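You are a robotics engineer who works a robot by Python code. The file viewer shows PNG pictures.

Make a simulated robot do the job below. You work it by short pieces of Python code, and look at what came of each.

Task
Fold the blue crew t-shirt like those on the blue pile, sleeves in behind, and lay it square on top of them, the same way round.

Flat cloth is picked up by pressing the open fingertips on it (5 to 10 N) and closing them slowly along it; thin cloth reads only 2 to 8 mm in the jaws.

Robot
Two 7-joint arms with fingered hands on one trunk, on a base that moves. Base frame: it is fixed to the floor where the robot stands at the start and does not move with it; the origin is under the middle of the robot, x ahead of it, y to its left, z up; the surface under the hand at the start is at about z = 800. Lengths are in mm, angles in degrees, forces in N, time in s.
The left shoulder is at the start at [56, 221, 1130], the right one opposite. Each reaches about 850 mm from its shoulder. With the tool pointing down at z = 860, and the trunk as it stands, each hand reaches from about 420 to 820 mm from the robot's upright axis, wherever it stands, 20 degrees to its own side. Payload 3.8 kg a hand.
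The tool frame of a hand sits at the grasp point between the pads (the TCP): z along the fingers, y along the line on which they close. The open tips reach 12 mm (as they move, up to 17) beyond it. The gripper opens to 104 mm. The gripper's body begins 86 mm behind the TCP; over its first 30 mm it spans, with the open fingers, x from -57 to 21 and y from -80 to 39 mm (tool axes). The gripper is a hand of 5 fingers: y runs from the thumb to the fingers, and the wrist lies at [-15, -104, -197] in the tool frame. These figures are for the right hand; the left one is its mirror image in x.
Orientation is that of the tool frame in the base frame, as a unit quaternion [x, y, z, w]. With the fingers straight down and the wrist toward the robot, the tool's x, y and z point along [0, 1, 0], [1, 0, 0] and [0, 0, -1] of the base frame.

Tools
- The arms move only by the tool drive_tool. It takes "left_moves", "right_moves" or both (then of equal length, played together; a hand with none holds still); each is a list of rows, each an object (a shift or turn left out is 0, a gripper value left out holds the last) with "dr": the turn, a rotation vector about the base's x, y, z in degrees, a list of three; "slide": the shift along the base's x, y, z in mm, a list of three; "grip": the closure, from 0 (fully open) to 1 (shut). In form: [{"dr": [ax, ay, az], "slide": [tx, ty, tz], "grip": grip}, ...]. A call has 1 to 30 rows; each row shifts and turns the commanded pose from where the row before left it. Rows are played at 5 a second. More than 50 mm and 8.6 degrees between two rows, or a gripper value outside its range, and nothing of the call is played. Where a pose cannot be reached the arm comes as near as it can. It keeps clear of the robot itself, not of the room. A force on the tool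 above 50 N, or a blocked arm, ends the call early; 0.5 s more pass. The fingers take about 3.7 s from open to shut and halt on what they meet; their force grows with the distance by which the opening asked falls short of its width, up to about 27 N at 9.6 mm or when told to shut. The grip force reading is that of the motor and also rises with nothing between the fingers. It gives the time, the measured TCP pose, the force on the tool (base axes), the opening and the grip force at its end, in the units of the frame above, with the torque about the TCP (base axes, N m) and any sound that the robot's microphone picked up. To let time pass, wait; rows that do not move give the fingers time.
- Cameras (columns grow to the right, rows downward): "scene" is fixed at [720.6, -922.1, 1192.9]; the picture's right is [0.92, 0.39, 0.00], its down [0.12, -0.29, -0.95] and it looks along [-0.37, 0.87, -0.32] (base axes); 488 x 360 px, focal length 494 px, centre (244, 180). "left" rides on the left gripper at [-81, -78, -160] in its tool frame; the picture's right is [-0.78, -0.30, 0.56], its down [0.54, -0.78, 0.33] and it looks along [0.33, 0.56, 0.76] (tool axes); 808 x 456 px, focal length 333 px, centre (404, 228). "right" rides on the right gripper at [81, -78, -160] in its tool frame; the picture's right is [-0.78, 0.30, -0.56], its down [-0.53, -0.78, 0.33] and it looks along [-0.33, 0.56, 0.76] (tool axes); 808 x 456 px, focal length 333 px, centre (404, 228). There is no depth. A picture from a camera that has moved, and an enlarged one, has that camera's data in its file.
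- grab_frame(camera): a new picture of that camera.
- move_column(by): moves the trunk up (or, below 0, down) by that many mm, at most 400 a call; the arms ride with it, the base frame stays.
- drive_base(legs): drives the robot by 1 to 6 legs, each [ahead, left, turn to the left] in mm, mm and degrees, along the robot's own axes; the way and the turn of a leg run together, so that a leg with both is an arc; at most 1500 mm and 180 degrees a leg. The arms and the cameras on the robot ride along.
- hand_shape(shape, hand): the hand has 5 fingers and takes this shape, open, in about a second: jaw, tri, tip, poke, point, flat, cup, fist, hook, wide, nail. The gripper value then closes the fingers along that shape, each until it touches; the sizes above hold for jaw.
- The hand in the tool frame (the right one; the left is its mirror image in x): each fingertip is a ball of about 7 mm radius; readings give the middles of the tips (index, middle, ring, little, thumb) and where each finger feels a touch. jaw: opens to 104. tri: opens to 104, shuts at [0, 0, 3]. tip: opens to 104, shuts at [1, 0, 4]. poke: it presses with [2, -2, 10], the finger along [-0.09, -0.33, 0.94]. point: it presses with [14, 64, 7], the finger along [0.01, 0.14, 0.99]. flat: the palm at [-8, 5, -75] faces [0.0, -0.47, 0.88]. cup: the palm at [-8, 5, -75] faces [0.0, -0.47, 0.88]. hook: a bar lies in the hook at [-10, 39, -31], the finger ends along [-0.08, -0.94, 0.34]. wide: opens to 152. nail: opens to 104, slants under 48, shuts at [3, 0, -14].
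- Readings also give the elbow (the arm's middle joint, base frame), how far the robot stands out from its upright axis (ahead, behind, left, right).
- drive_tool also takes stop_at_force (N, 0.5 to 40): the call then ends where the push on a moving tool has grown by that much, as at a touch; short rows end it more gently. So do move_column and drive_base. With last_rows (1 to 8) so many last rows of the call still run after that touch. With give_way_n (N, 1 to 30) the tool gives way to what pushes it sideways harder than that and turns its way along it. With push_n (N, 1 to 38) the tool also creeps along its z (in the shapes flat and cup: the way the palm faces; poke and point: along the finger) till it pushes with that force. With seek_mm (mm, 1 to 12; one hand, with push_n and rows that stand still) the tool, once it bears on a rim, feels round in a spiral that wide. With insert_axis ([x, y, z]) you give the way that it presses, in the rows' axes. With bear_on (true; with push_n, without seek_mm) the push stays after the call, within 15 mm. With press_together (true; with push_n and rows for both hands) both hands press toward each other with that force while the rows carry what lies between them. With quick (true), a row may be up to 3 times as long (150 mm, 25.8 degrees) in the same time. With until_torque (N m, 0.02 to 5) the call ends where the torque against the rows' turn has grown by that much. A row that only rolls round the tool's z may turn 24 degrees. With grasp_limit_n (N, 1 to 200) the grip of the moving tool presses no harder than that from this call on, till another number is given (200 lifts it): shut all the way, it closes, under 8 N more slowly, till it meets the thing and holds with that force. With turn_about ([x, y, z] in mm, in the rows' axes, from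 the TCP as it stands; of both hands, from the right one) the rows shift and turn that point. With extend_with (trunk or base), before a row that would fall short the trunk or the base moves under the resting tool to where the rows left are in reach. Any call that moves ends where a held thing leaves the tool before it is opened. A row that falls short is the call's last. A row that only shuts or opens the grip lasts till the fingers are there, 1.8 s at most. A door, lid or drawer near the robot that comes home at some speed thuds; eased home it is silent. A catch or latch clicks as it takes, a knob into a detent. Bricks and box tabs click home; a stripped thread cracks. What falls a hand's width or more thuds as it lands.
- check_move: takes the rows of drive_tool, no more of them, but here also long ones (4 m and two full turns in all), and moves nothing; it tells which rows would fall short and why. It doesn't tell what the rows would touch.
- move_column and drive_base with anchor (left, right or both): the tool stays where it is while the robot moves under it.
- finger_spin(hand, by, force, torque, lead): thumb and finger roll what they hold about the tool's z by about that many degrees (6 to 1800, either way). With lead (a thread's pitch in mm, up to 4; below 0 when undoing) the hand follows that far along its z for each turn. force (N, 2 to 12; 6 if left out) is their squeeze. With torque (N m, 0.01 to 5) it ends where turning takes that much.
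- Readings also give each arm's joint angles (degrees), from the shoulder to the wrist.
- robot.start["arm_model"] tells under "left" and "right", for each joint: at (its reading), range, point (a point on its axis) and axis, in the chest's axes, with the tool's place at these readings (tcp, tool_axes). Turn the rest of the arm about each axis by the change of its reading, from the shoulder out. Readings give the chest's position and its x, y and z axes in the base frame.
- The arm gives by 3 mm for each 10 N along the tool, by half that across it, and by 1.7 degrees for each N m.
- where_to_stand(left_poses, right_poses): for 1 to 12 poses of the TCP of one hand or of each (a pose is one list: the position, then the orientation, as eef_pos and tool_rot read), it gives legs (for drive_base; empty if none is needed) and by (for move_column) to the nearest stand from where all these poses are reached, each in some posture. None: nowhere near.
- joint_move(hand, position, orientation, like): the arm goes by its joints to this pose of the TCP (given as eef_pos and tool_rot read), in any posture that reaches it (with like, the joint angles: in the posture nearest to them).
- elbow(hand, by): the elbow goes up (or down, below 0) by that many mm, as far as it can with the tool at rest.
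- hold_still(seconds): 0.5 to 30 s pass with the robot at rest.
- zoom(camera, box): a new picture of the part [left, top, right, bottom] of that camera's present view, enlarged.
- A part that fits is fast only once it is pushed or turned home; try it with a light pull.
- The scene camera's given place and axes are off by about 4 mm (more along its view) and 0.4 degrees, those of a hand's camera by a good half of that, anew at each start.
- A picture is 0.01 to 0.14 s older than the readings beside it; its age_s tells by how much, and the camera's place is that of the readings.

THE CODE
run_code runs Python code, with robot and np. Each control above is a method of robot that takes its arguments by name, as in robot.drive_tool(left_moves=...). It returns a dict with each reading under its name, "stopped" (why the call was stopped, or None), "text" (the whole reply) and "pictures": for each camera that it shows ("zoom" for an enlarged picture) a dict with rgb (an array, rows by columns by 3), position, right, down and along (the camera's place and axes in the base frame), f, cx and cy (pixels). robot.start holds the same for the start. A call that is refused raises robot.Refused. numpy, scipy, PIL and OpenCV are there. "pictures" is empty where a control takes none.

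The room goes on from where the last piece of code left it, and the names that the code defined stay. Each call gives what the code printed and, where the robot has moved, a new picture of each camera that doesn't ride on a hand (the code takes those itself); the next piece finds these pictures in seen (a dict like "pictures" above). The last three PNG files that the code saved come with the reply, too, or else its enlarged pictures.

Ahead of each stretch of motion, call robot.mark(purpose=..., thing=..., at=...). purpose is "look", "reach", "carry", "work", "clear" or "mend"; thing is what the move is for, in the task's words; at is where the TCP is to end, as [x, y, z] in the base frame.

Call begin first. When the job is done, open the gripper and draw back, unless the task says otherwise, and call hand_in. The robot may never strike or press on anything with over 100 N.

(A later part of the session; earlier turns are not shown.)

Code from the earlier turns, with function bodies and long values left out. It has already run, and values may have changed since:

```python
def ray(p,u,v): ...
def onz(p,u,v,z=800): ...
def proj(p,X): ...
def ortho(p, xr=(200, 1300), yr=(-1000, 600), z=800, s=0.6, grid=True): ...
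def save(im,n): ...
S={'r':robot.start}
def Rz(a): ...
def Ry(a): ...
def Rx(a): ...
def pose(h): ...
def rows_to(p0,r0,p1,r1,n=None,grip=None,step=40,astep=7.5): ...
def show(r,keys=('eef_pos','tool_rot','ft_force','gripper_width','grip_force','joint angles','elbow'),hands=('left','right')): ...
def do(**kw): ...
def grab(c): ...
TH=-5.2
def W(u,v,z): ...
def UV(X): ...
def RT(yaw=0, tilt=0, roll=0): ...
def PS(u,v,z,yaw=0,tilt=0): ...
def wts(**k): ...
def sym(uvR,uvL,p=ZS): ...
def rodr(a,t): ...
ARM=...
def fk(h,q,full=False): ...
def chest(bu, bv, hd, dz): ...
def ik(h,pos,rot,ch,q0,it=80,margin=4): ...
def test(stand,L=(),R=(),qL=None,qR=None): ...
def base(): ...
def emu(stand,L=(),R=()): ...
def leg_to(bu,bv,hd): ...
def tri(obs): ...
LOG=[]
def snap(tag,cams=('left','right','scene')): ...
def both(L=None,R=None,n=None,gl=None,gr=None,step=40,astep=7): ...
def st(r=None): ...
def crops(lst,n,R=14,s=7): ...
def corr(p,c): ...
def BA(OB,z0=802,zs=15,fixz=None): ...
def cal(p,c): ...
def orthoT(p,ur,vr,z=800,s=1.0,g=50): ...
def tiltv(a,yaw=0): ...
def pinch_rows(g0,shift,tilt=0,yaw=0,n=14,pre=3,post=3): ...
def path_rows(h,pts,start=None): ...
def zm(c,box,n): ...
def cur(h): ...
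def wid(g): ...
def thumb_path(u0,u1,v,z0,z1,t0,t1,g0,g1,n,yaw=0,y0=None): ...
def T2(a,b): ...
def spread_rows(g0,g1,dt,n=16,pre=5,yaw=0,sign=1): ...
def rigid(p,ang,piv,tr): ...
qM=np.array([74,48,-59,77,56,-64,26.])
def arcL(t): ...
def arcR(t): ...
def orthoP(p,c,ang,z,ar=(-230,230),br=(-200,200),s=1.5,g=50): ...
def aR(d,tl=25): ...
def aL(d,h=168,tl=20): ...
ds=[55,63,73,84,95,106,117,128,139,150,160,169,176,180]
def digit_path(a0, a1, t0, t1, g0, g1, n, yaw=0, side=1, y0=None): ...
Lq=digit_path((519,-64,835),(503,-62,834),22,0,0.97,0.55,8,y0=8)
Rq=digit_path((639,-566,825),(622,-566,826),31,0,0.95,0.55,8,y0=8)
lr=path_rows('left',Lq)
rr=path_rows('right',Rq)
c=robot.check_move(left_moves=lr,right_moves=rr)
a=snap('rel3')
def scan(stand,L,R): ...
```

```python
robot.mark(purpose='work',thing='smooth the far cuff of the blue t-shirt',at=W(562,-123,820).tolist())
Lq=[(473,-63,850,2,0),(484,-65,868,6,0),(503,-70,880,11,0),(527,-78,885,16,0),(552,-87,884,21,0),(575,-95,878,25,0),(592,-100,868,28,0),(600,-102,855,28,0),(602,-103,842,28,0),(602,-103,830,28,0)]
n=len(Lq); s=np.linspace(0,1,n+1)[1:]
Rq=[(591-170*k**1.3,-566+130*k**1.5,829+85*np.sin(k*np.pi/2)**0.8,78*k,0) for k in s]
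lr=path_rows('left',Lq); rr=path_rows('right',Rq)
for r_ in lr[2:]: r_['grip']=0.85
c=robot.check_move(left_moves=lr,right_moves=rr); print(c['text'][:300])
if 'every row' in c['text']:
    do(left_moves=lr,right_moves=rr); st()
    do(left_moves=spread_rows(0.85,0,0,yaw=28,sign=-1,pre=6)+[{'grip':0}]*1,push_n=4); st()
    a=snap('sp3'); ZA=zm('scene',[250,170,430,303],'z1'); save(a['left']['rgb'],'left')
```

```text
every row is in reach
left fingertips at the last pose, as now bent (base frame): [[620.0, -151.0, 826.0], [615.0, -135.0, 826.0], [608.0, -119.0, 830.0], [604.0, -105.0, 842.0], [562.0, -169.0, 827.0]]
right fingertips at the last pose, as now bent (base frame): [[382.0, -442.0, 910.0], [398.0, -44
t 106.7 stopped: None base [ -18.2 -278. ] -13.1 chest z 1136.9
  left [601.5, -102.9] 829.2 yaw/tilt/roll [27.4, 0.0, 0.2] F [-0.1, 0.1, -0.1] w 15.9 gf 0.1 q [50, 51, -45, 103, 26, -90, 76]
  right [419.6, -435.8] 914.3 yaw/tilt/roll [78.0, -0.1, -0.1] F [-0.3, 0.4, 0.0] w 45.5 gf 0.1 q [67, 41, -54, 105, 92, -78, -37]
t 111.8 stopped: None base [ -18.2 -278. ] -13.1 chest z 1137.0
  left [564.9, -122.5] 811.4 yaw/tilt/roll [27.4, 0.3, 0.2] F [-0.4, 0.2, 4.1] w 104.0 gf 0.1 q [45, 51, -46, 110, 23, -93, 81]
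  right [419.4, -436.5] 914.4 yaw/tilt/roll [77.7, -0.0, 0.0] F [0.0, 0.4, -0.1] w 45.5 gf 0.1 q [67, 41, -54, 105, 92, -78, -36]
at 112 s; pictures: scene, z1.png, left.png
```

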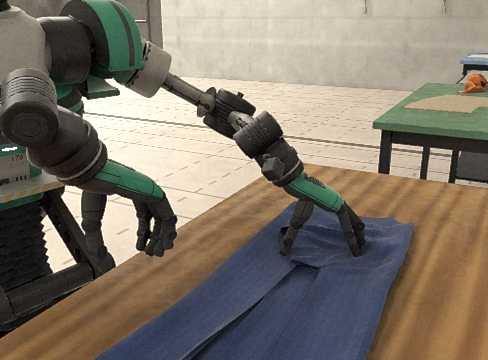

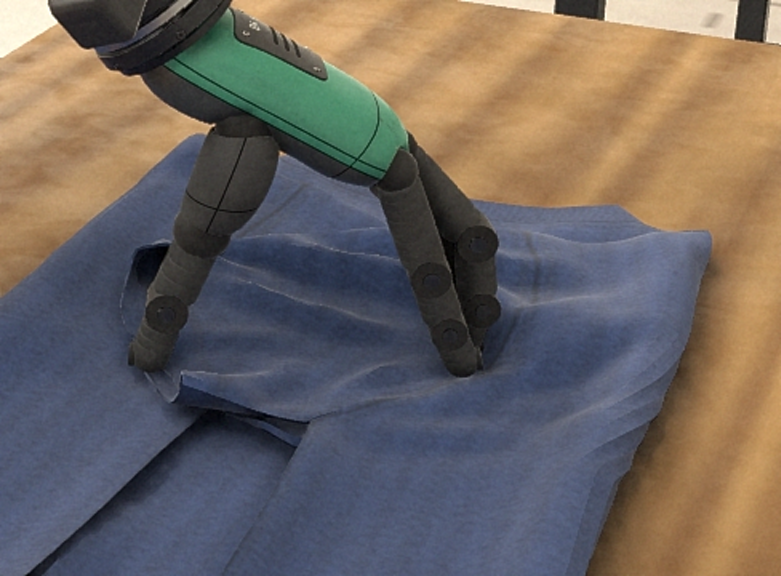

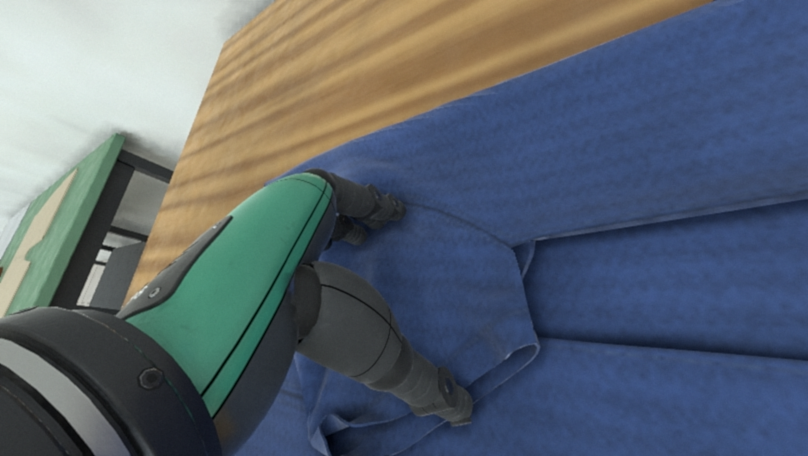

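```python
robot.mark(purpose='reach',thing='hem corners of the blue t-shirt',at=W(677,-570,812).tolist())
n=18; s=np.linspace(0,1,n+1)[1:]
def sm(k): return k*k*(3-2*k)
Lq=[(565,-122.5,826,27.4,0),(565,-124,852,25,0)]+[(565+18*k,-124-281*(0.5*k+0.5*sm(k)),852+68*np.sin(min(1,k*2)*np.pi/2),25-118*k,0) for k in s]
Rq=[cur('right')]*2+[(419-63*sm(k),-436+43*sm(k),914,78+9*sm(k),0) for k in s]
lr=path_rows('left',Lq); rr=path_rows('right',Rq)
for r_ in lr[2:]+rr[2:]: r_['grip']=0.52
c=robot.check_move(left_moves=lr,right_moves=rr); print(c['text'][:300])
if 'every row' in c['text']:
    do(left_moves=lr[:8],right_moves=rr[:8]); st(); b=snap('strip0')
    do(left_moves=lr[8:],right_moves=rr[8:]); st(); b2=snap('strip1')
    r=robot.drive_base(legs=[leg_to(70,-470,-10)]); S['r']=r; st()
    a=snap('hem0'); save(a['left']['rgb'],'left'); save(a['right']['rgb'],'right')
    save(np.vstack([np.hstack([orthoT(cal(x[c],c),(380,760),(-680,160),z=804,s=0.9) for x,c in row]) for row in [[(b,'scene'),(b,'left')],[(b2,'left'),(b2,'right')],[(a,'left'),(a,'right')]]]),'o1')
```

```text
every row is in reach
left fingertips at the last pose, as now bent (base frame): [[530.0, -513.0, 917.0], [546.0, -520.0, 916.0], [564.0, -519.0, 918.0], [579.0, -517.0, 938.0], [553.0, -396.0, 917.0]]
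right fingertips at the last pose, as now bent (base frame): [[317.0, -393.0, 910.0], [334.0, -39
t 113.8 stopped: None base [ -18.2 -278. ] -13.1 chest z 1137.0
  left [571.1, -207.3] 910.0 yaw/tilt/roll [-14.2, -0.4, 0.2] F [0.1, 0.0, 0.3] w 49.9 gf 0.1 q [57, 50, -44, 111, 43, -83, 43]
  right [403.2, -424.4] 914.0 yaw/tilt/roll [80.3, -0.1, 0.1] F [-0.2, 0.4, 0.1] w 48.6 gf 0.1 q [66, 41, -54, 108, 92, -78, -36]
t 116.7 stopped: None base [ -18.2 -278. ] -13.1 chest z 1137.0
  left [583.3, -405.0] 918.4 yaw/tilt/roll [-92.8, -0.4, -0.3] F [0.1, -0.2, 0.0] w 49.9 gf 0.0 q [77, 14, -50, 61, 79, -81, -45]
  right [356.3, -393.0] 913.6 yaw/tilt/roll [87.1, -0.2, -0.0] F [0.0, 0.3, -0.1] w 48.6 gf 0.0 q [65, 41, -55, 116, 92, -79, -34]
t 119.0 stopped: None base [  72.4 -469.3] -10.0 chest z 1136.9
  left [681.1, -564.7] 919.0 yaw/tilt/roll [-89.5, -0.3, -0.1] F [0.0, 0.0, 0.1] w 49.9 gf 0.0 q [77, 14, -50, 61, 79, -81, -45]
  right [454.2, -565.6] 914.4 yaw/tilt/roll [90.2, -0.2, -0.0] F [-0.3, 0.5, 0.0] w 48.6 gf 0.0 q [65, 41, -55, 116, 92, -79, -34]
at 119 s; pictures: scene, left.png, right.png, o1.png
```

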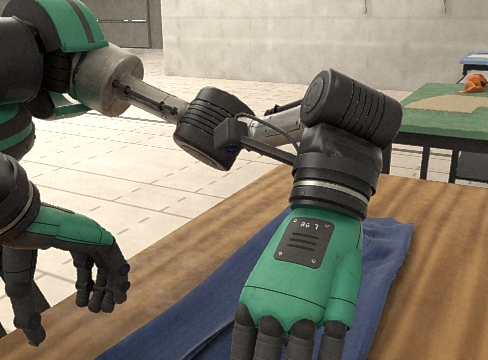

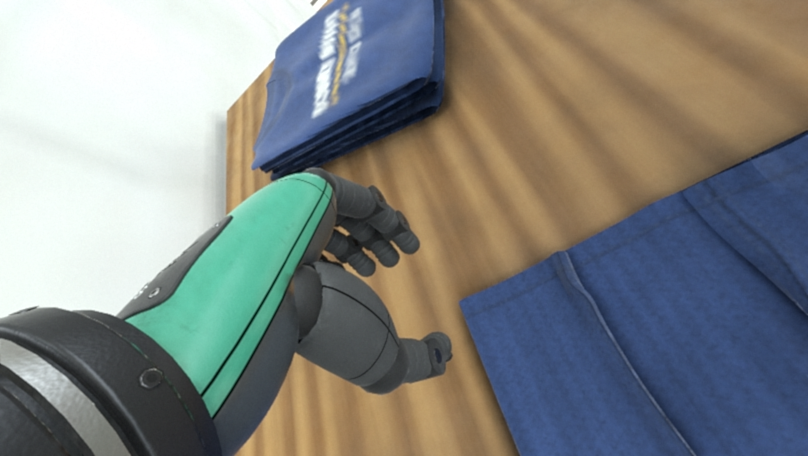

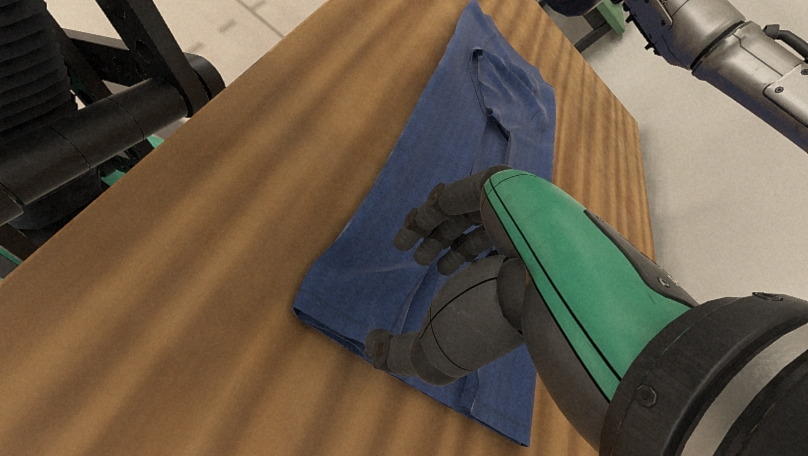

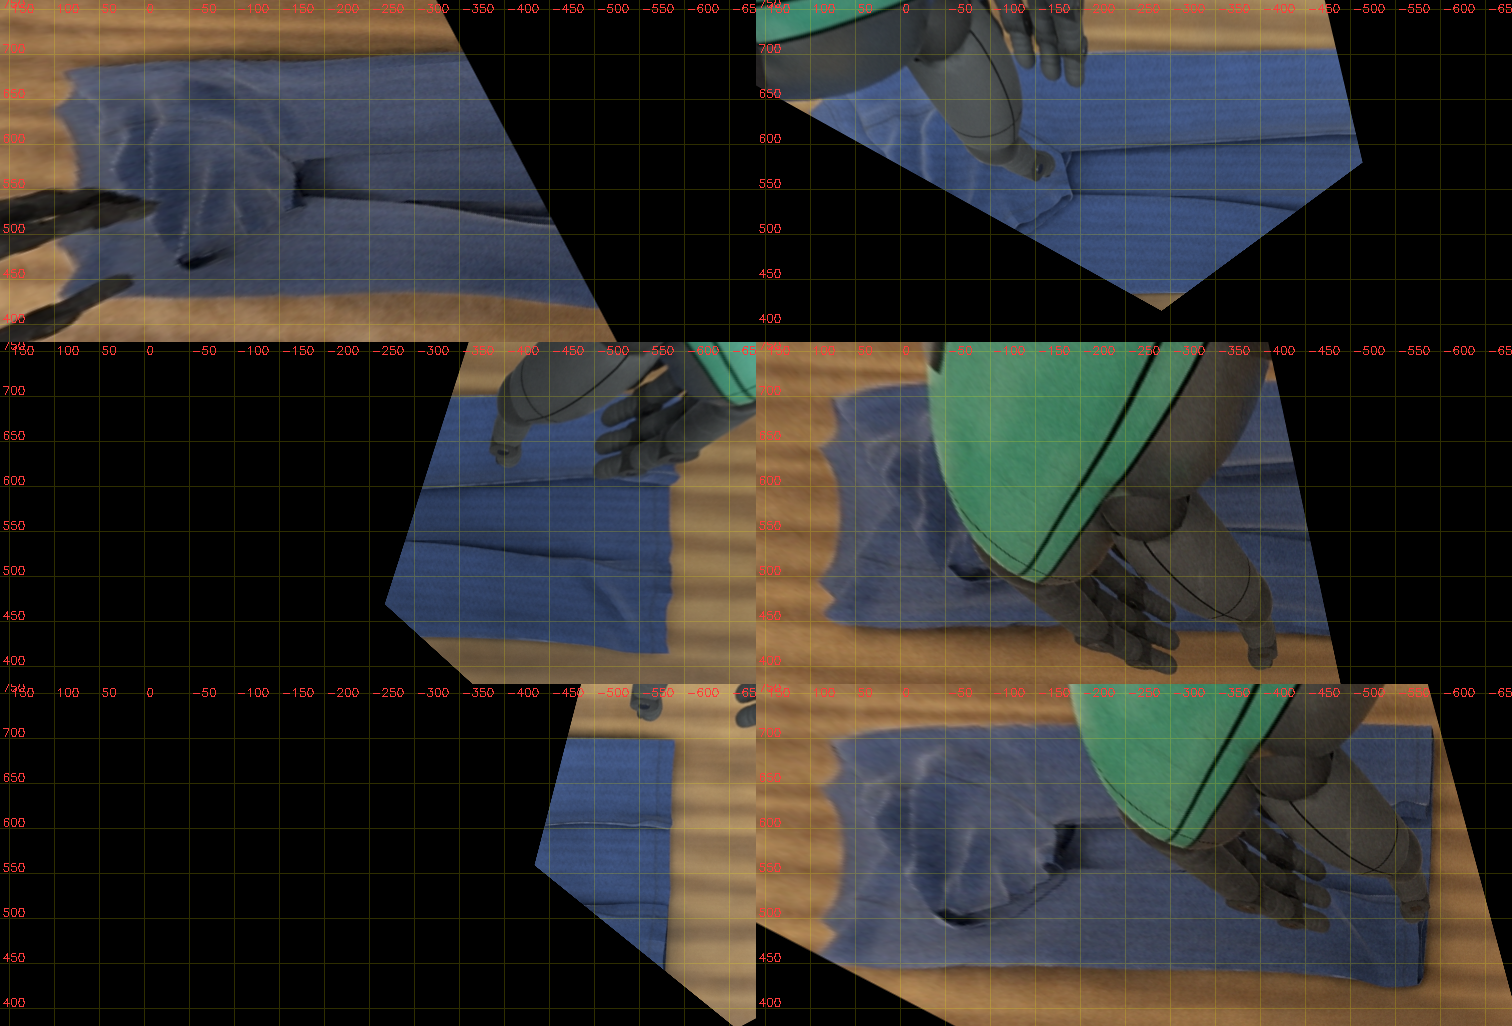

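```python
Lq=[(678,-565,895,-90,-1),(675,-566,865,-90,-3),(673,-566.5,838,-90,-4),(673,-566.5,821,-90,-4)]
Rq=[(452,-563,893,90,2),(450,-559,864,90,4),(448,-557,839,90,6),(448,-556.5,823,90,6)]
do(left_moves=path_rows('left',Lq),right_moves=path_rows('right',Rq)); st(); b=snap('hem1')
do(left_moves=pinch_rows(0.52,-21,0,yaw=-90,n=12,pre=7),right_moves=pinch_rows(0.52,21,0,yaw=90,n=12,pre=7),push_n=6.5); st(); print(S['r']['left_fingertips'],S['r']['right_fingertips'])
a=snap('pinch3'); save(np.vstack([b['left']['rgb'][150:,200:700],a['left']['rgb'][150:,200:700]]),'left'); save(np.vstack([b['right']['rgb'][150:,100:600],a['right']['rgb'][150:,100:600]]),'right')
```

```text
t 120.3 stopped: None base [  72.4 -469.2] -10.0 chest z 1136.9
  left [673.0, -567.4] 820.8 yaw/tilt/roll [-90.0, -3.9, -0.1] F [0.3, 0.0, 0.2] w 49.9 gf 0.1 q [70, 12, -53, 58, 74, -74, -49]
  right [448.2, -557.7] 822.4 yaw/tilt/roll [90.2, 5.9, -0.2] F [-0.1, 0.2, -0.1] w 48.6 gf 0.0 q [52, 43, -58, 113, 88, -67, -46]
t 125.2 stopped: None base [  72.3 -469.2] -10.0 chest z 1137.1
  left [672.5, -547.0] 809.1 yaw/tilt/roll [-90.0, -3.6, -0.0] F [-0.6, -0.9, 6.3] w 5.2 gf 27.3 q [68, 15, -52, 60, 75, -74, -51]
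  right [448.2, -534.6] 811.5 yaw/tilt/roll [90.2, 6.2, -0.2] F [-0.9, -0.5, 7.1] w 9.4 gf 26.8 q [52, 40, -60, 112, 85, -66, -44]
[[-12.1, 8.0, 2.9], [10.0, 10.0, 3.5], [27.6, 5.1, -0.2], [42.1, 7.3, -11.5], [-1.0, 0.3, -0.9]] [[6.0, 12.8, 4.6], [-12.4, 11.0, 3.5], [-28.1, 8.5, 0.7], [-42.9, 10.5, -12.4], [1.7, -4.8, 0.1]]
at 125 s; pictures: scene, left.png, right.png
```

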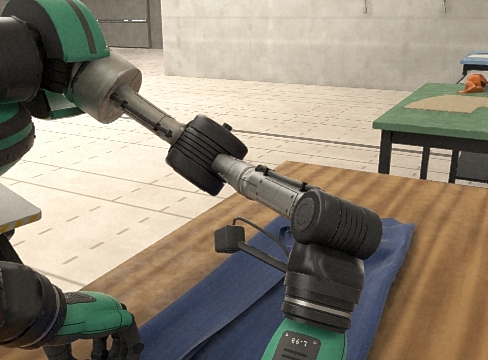

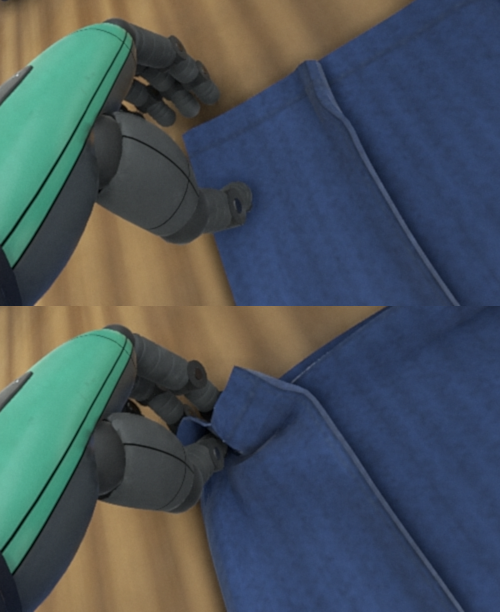

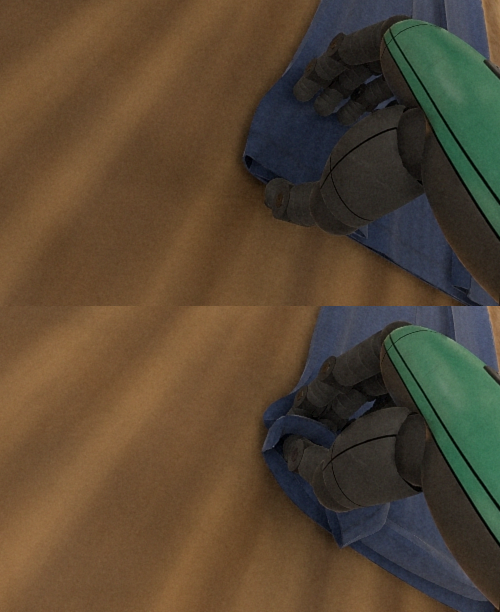

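```python
robot.mark(purpose='work',thing='fold the blue t-shirt in half, hem to shoulders',at=W(672,48,840).tolist())
pts=[(4,14),(14,40),(30,70),(50,100),(72,128),(94,154),(113,175),(126,188)]
Lq=[(673,-547+d,809+h,-90,-3.6+4*i/7) for i,(d,h) in enumerate(pts)]
Rq=[(448,-535+d,811+h,90,6-12*i/7) for i,(d,h) in enumerate(pts)]
lr=path_rows('left',Lq); rr=path_rows('right',Rq)
c=robot.check_move(left_moves=lr,right_moves=rr); print(c['text'][:100])
if 'every row' in c['text']:
    do(left_moves=lr,right_moves=rr); st()
    a=snap('half1'); save(a['left']['rgb'],'left'); save(a['right']['rgb'],'right')
```

```text
every row is in reach
left fingertips at the last pose, as now bent (base frame): [[621.0, -486.0, 9
t 127.5 stopped: None base [  72.4 -469.2] -10.0 chest z 1137.8
  left [674.1, -419.7] 993.6 yaw/tilt/roll [-90.1, -0.2, -0.0] F [0.2, 0.1, -0.2] w 4.4 gf 27.3 q [76, 33, -40, 75, 88, -94, -46]
  right [448.2, -409.5] 996.1 yaw/tilt/roll [89.6, -6.2, 0.3] F [0.0, 0.4, -0.4] w 4.2 gf 26.6 q [81, 9, -61, 103, 84, -88, -12]
at 128 s; pictures: scene, left.png, right.png
```

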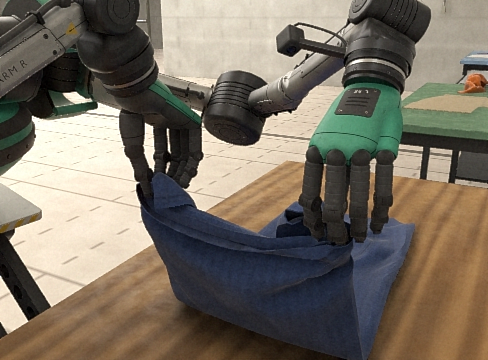

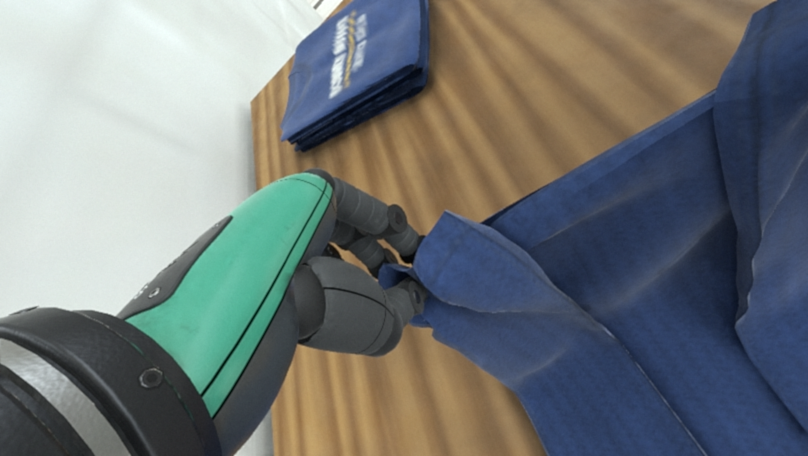

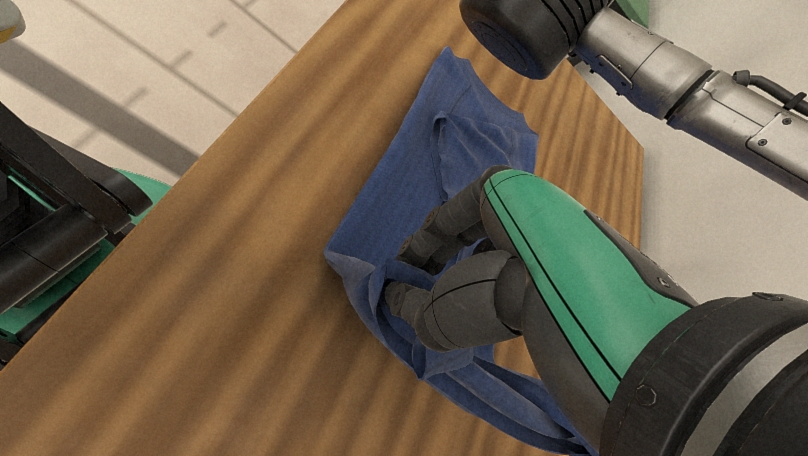

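```python
zm('scene',[110,130,430,360],'z1'); zm('right',[290,220,610,456],'z2'); zm('left',[330,170,650,420],'z3')
```

```text
at 128 s; pictures: z1.png, z2.png, z3.png
```

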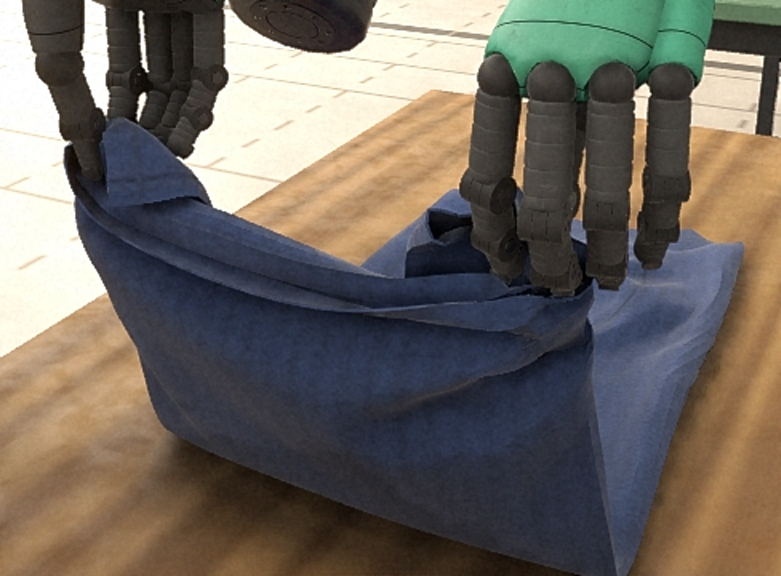

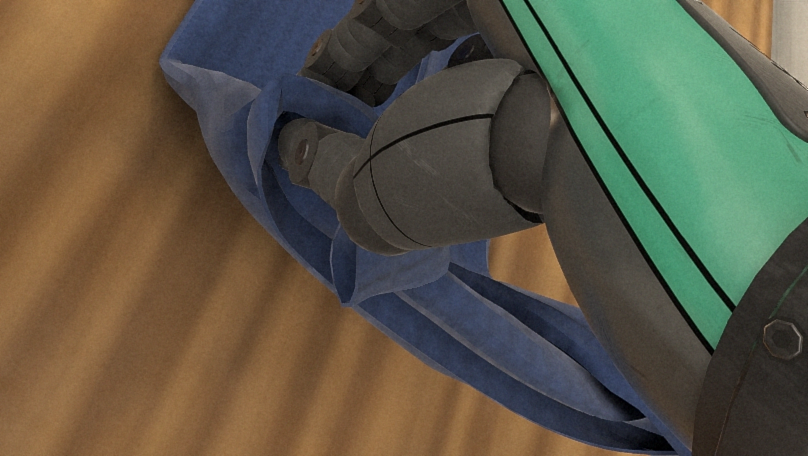

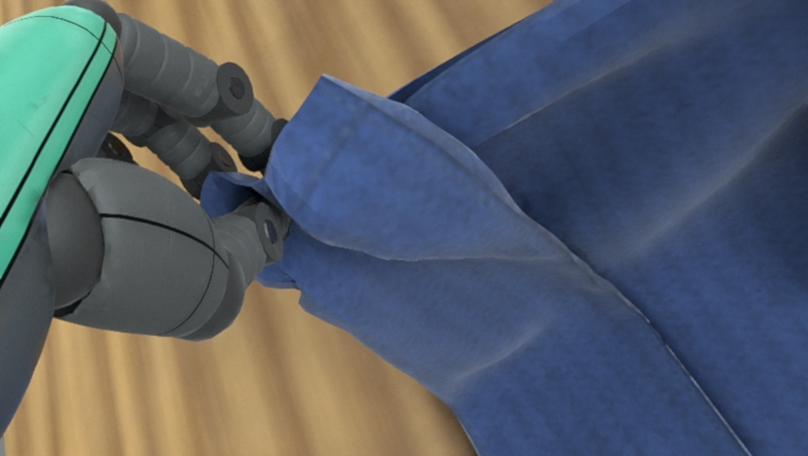

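```python
pts=[(0,186),(20,170),(40,146),(58,116),(72,86),(80,60),(84,44)]
LqF=[(673,-40+d,809+h,-90,3+22*i/6) for i,(d,h) in enumerate(pts)]
RqF=[(448,-30+d,811+h,90,-8-17*i/6) for i,(d,h) in enumerate(pts)]
emu((72,-89,-10,0),L=LqF,R=RqF)
```

```text
(72, -89, -10, 0) every row is in reach
left fingertips at the last pose, as now bent (base frame): [[628.0, -403.0, 854.0], [650.0, -406.0, 854.0], [668.0, -402.0, 855.0], [682.0, -400.0, 867.0], [639.0, -396.0, 855.0]]
right fingertips at the last pose, as now bent (base frame): [[415.0, -356.0, 846.0], [428.0, -359.0, 847.0], [445.0, -363.0, 852.0], [460.0, -359.0, 863.0], [417.0, -370.0, 855.0]]
at 128 s; pictures: scene
```

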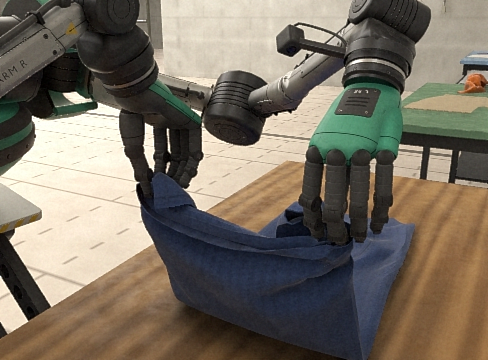

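```python
r=robot.drive_base(legs=[leg_to(72,-89,-10)]); S['r']=r; st(); b=snap('half2')
lr=path_rows('left',LqF[1:]); rr=path_rows('right',RqF[1:])
c=robot.check_move(left_moves=lr,right_moves=rr); print(c['text'][:100])
if 'every row' in c['text'] and not r['stopped']:
    do(left_moves=lr,right_moves=rr); st()
a=snap('half3'); save(np.vstack([a['left']['rgb'],a['right']['rgb']]),'left'); zm('scene',[190,130,440,330],'z1')
save(np.hstack([orthoT(cal(a['scene'],'scene'),(350,800),(-350,200),z=808),orthoT(cal(a['left'],'left'),(350,800),(-350,200),z=815),orthoT(cal(a['right'],'right'),(350,800),(-150,200),z=805)]),'o1')
```

```text
t 130.4 stopped: None base [ 72.4 -88. ] -10.1 chest z 1137.8
  left [673.2, -36.0] 993.0 yaw/tilt/roll [-90.3, -0.0, 0.0] F [0.0, 0.3, -0.4] w 4.4 gf 26.8 q [76, 33, -40, 75, 88, -94, -46]
  right [447.5, -24.5] 995.6 yaw/tilt/roll [89.2, -6.3, 0.2] F [0.0, 0.7, -0.2] w 4.2 gf 27.1 q [81, 9, -61, 103, 84, -88, -12]
every row is in reach
left fingertips at the last pose, as now bent (base frame): [[661.0, -27.0, 85
t 132.3 stopped: None base [ 72.4 -88.5] -10.1 chest z 1138.0
  left [673.0, 41.9] 853.1 yaw/tilt/roll [-89.9, 24.8, 0.1] F [-0.2, 0.3, -0.1] w 4.4 gf 26.7 q [48, 40, -23, 68, 106, -83, -78]
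  right [447.7, 51.2] 855.1 yaw/tilt/roll [90.1, -24.8, -0.1] F [-0.2, 0.9, 0.1] w 4.2 gf 26.8 q [88, -11, -89, 79, 81, -79, -10]
at 133 s; pictures: scene, left.png, z1.png, o1.png
```

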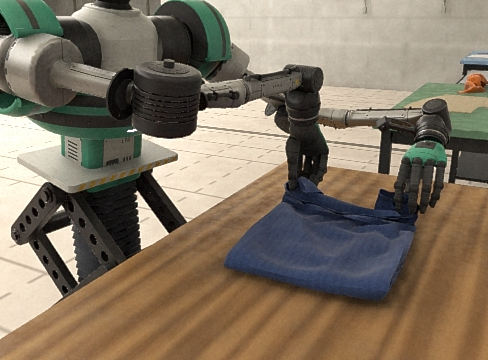

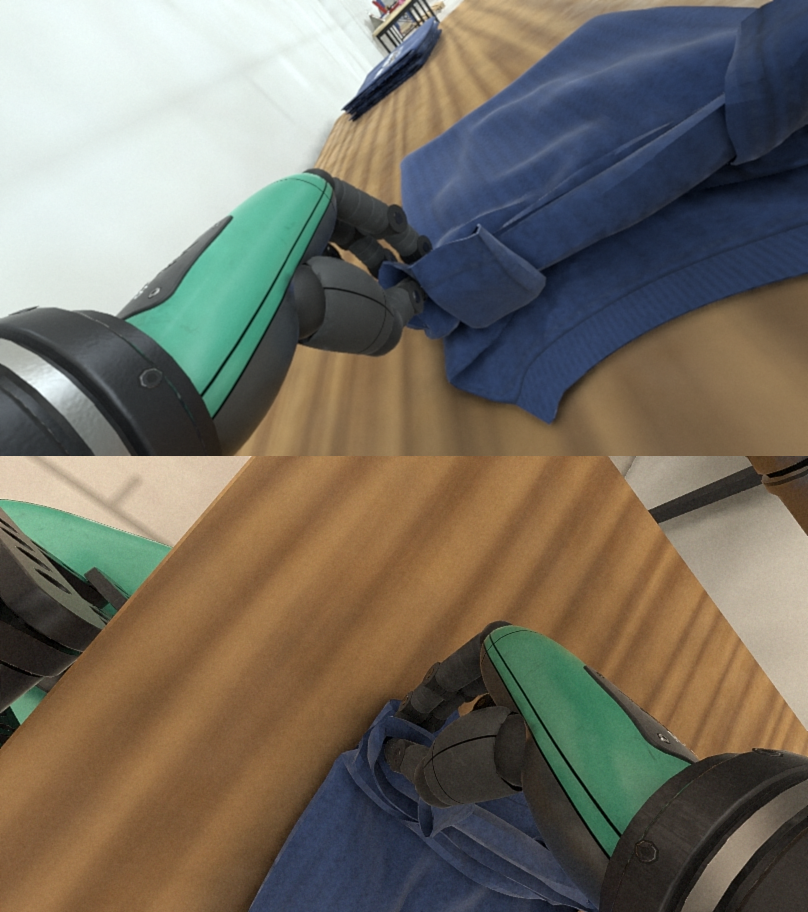

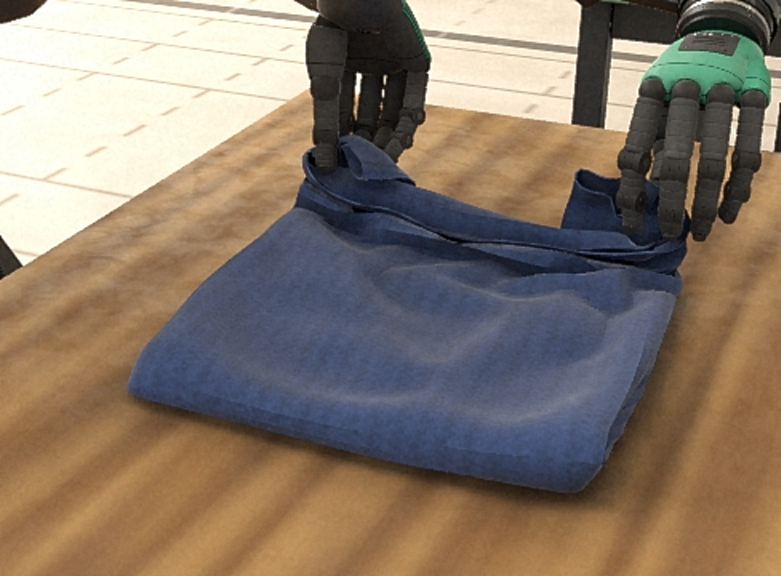

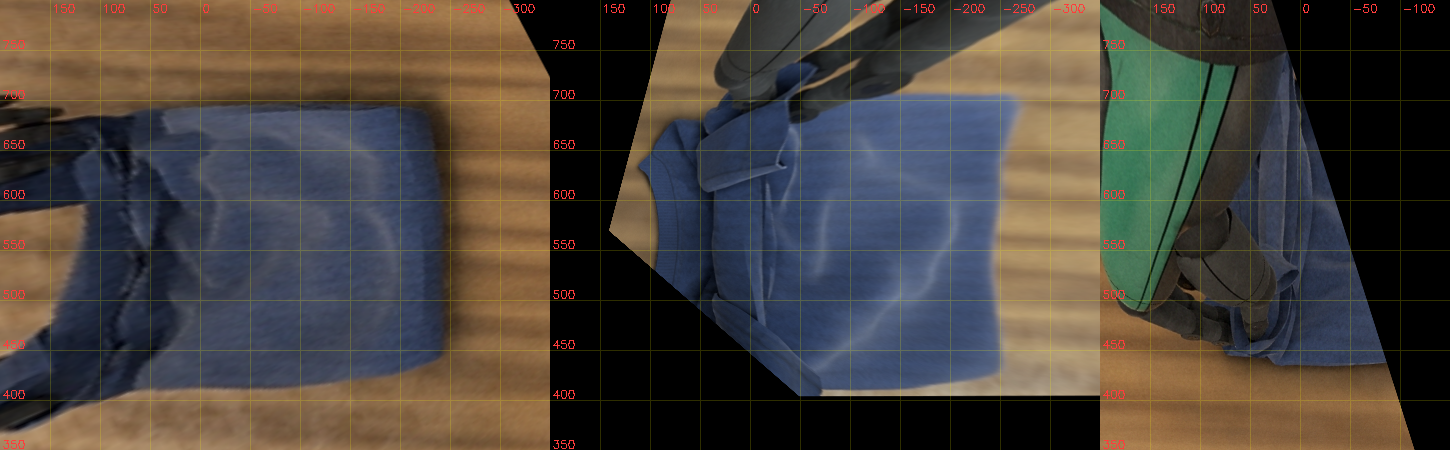

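```python
robot.mark(purpose='clear',thing='hem of the blue t-shirt',at=W(673,120,900).tolist())
Lq=digit_path((673,33,853),(673,52,833),25,3,0.95,0.5,8,yaw=-90,side=1,y0=8)
Rq=digit_path((448,47,853),(448,62,833),-25,-3,0.95,0.5,8,yaw=90,side=-1,y0=-3)
def ext(P,steps):
    p=P[-1]['p']; return P+[{'p':(p[0],p[1]+d,p[2]+h,p[3],p[4]),'g':P[-1]['g']} for d,h in steps]
steps=[(10,-1),(21,-1),(32,0),(43,3),(52,12),(58,30),(60,55),(60,75)]
Lq=ext(Lq,steps); Rq=ext(Rq,steps)
lr=path_rows('left',Lq); rr=path_rows('right',Rq)
c=robot.check_move(left_moves=lr,right_moves=rr); print(c['text'][:300])
if 'every row' in c['text']:
    do(left_moves=lr,right_moves=rr); st()
    a=snap('half4'); save(np.vstack([a['left']['rgb'],a['right']['rgb']]),'left'); zm('scene',[190,130,440,330],'z1')
    save(np.hstack([orthoT(cal(a['scene'],'scene'),(350,800),(-350,200),z=815),orthoT(cal(a['left'],'left'),(350,800),(-350,200),z=820)]),'o1')
```

```text
every row is in reach
left fingertips at the last pose, as now bent (base frame): [[671.0, 78.0, 907.0], [694.0, 74.0, 907.0], [711.0, 78.0, 910.0], [725.0, 75.0, 922.0], [682.0, 84.0, 911.0]]
right fingertips at the last pose, as now bent (base frame): [[459.0, 128.0, 905.0], [472.0, 124.0, 906.0],
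t 136.6 stopped: None base [ 72.4 -88.5] -10.1 chest z 1137.6
  left [672.6, 146.6] 909.5 yaw/tilt/roll [-90.1, 2.9, -0.2] F [0.0, 0.4, 0.2] w 49.7 gf 0.0 q [59, 50, -28, 71, 95, -95, -70]
  right [447.9, 157.1] 909.6 yaw/tilt/roll [90.0, -2.8, 0.1] F [-0.1, 0.2, -0.1] w 51.7 gf 0.0 q [91, -16, -86, 74, 88, -60, -12]
at 137 s; pictures: scene, left.png, z1.png, o1.png
```

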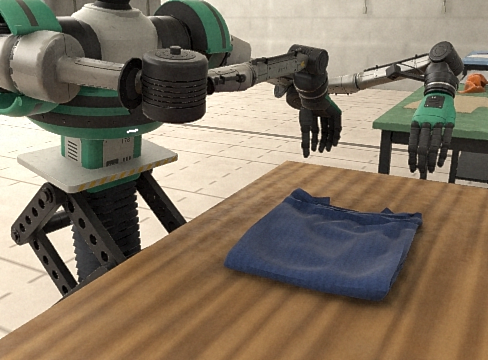

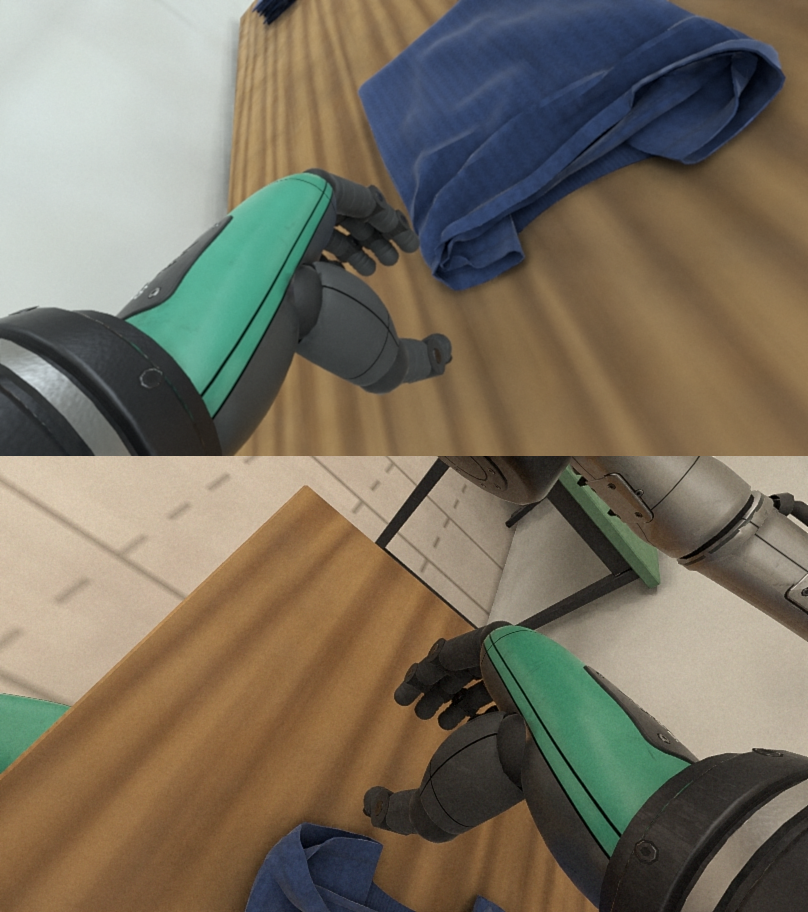

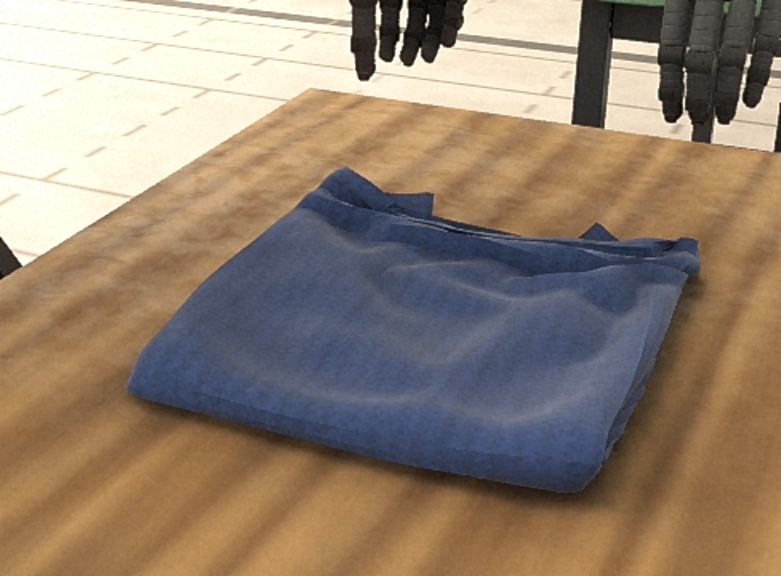

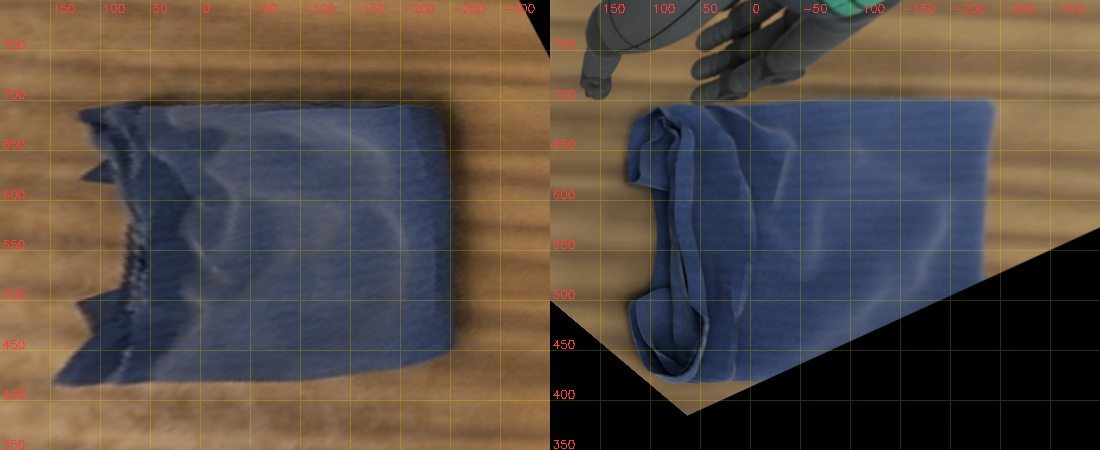

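```python
h3=[d for d in LOG if d['tag']=='half3'][0]; h4=a; h1=[d for d in LOG if d['tag']=='half1'][0]
for z in (200,260,320):
    print(z,[ (Rz(10.1).apply(np.r_[UV(onz(cal(h3['right'],'right'),*uv,z))-np.array([72.4,-88.5]),0])[:2]).round().tolist() for uv in [(0,44),(80,58),(168,92)]],
      [ (Rz(10.1).apply(np.r_[UV(onz(cal(h1['right'],'right'),*uv,z))-np.array([72.4,-469.2]),0])[:2]).round().tolist() for uv in [(110,165),(170,187)]])
print('table corner',UV(onz(cal(h4['right'],'right'),305,30,797)))
Lp_=[(673,-215,900,-102,-10),(673,-215,822,-102,-18),(673,-190,818,-102,-18),(673,-120,950,-102,-5),(673,-60,1080,-102,5),(673,-20,1200,-102,15)]
Rp_=[(458,-215,900,-78,-10),(458,-215,822,-78,-18),(458,-190,818,-78,-18),(458,-120,950,-78,-5),(458,-60,1080,-78,5),(458,-20,1200,-78,15)]
for hd,bu,bv in [(-50,55,130),(-45,55,80),(-40,60,60),(-40,30,60),(-35,60,40),(-45,20,100),(-30,70,20),(-50,20,130)]:
    print((hd,bu,bv),scan((bu,bv,hd,0),Lp_[:3],Rp_[:3]),'|',scan((bu,bv,hd,0),Lp_[:4],Rp_[:4])[1])
print(wts(left_poses=[PS(*p) for p in Lp_[:3]],right_poses=[PS(*p) for p in Rp_[:3]]))
print(S['r']['stands out'])
```

```text
200 [[-261.0, 110.0], [-178.0, 182.0], [-46.0, 246.0]] [[-100.0, 228.0], [17.0, 273.0]]
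260 [[-223.0, 116.0], [-146.0, 182.0], [-23.0, 241.0]] [[-75.0, 217.0], [34.0, 259.0]]
320 [[-185.0, 121.0], [-113.0, 182.0], [-1.0, 237.0]] [[-51.0, 206.0], [51.0, 245.0]]
table corner [291.8 399.3]
(-50, 55, 130) [('left', 0, 24, (4, (673, -215, 822, -102, -18))), ('right', 0, 8, (6, (458, -215, 900, -78, -10)))] | ('right', 0, 4, (6, (458, -120, 950, -78, -5)))
(-45, 55, 80) [('left', 0, 34, (4, (673, -215, 822, -102, -18))), ('right', 0, 2, (6, (458, -215, 900, -78, -10)))] | ('right', 0, 2, (6, (458, -215, 900, -78, -10)))
(-40, 60, 60) [('left', 0, 33, (4, (673, -215, 822, -102, -18))), ('right', 0, 3, (6, (458, -215, 900, -78, -10)))] | ('right', 0, 3, (6, (458, -215, 900, -78, -10)))
(-40, 30, 60) [('left', 0, 12, (4, (673, -215, 822, -102, -18))), ('right', 0, 2, (6, (458, -215, 900, -78, -10)))] | ('right', 0, 2, (6, (458, -215, 900, -78, -10)))
(-35, 60, 40) [('left', 0, 29, (4, (673, -215, 822, -102, -18))), ('right', 0, 2, (6, (458, -215, 900, -78, -10)))] | ('right', 0, 2, (6, (458, -215, 900, -78, -10)))
(-45, 20, 100) [('left', 6, 0, (4, (673, -215, 822, -102, -18))), ('right', 0, 7, (6, (458, -215, 900, -78, -10)))] | ('right', 0, 3, (6, (458, -120, 950, -78, -5)))
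(-30, 70, 20) [('left', 0, 29, (4, (673, -215, 822, -102, -18))), ('right', 0, 3, (6, (458, -215, 900, -78, -10)))] | ('right', 0, 3, (6, (458, -215, 900, -78, -10)))
(-50, 20, 130) [('left', 7, 0, (4, (673, -215, 822, -102, -18))), ('right', 0, 12, (6, (458, -215, 900, -78, -10)))] | ('right', 0, 6, (6, (458, -120, 950, -78, -5)))
([[75.0, -75.0, 0.0]], -100.0)
[610.0, 390.0, 510.0, 340.0]
at 137 s; pictures: scene
```

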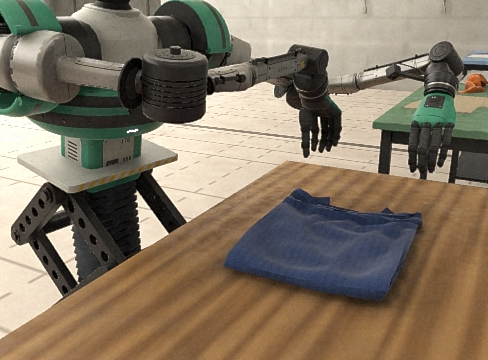

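```python
robot.mark(purpose='reach',thing='fold of the folded blue t-shirt',at=W(673,-215,822).tolist())
lg=leg_to(55,105,-48); print(lg)
r=robot.drive_base(legs=[lg]); S['r']=r; st()
a=snap('pk0'); save(a['left']['rgb'],'left')
kw=both(L=(673,-215,885,-102,-16),R=(458,-215,885,-78,-16),gl=0.38,gr=0.38,astep=7.5)
c=robot.check_move(**kw); print(len(kw['left_moves']),c['text'][:600])
```

```text
[-111.20269492852134, 163.6669756782216, -37.900000000000006]
t 139.1 stopped: None base [ 50.9 109.6] -47.1 chest z 1137.8
  left [671.9, -63.6] 909.7 yaw/tilt/roll [-127.0, 2.9, -0.2] F [0.2, 0.1, 0.0] w 49.9 gf 0.0 q [59, 50, -28, 71, 95, -95, -70]
  right [498.7, 80.0] 909.5 yaw/tilt/roll [53.1, -2.9, 0.1] F [0.1, 0.3, -0.1] w 51.7 gf 0.1 q [91, -16, -86, 74, 88, -60, -12]
18 every row is in reach
left fingertips at the last pose, as now bent (base frame): [[636.0, -304.0, 872.0], [652.0, -309.0, 872.0], [668.0, -316.0, 875.0], [681.0, -324.0, 887.0], [660.0, -245.0, 891.0]]
right fingertips at the last pose, as now bent (base frame): [[446.0, -285.0, 871.0], [429.0, -287.0, 871.0], [413.0, -291.0, 875.0], [399.0, -297.0, 886.0], [433.0, -222.0, 891.0]]
at 139 s; pictures: scene, left.png
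```

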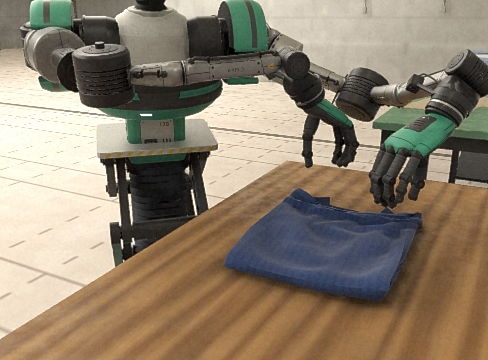

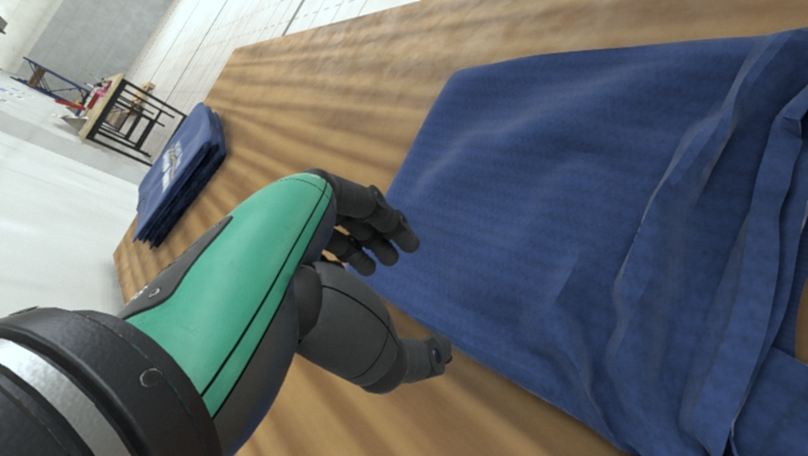

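```python
r=do(**kw); st()
a=snap('pk1'); save(np.vstack([a['left']['rgb'],a['right']['rgb']]),'left')
save(np.hstack([orthoT(cal(a[c],c),(380,760),(-330,-80),z=815,s=1.8) for c in ('left','right','scene')]),'o1')
```

```text
t 143.1 stopped: None base [ 50.8 109.4] -47.1 chest z 1137.4
  left [673.2, -216.0] 885.1 yaw/tilt/roll [-102.2, -16.1, 0.1] F [0.0, 0.2, 0.0] w 64.2 gf 0.1 q [80, 24, -46, 46, 66, -86, -43]
  right [458.5, -214.9] 884.6 yaw/tilt/roll [-77.8, -16.2, 0.2] F [0.1, 0.5, -0.2] w 63.2 gf 0.1 q [97, 6, -92, 80, 68, -93, 105]
at 143 s; pictures: scene, left.png, o1.png
```

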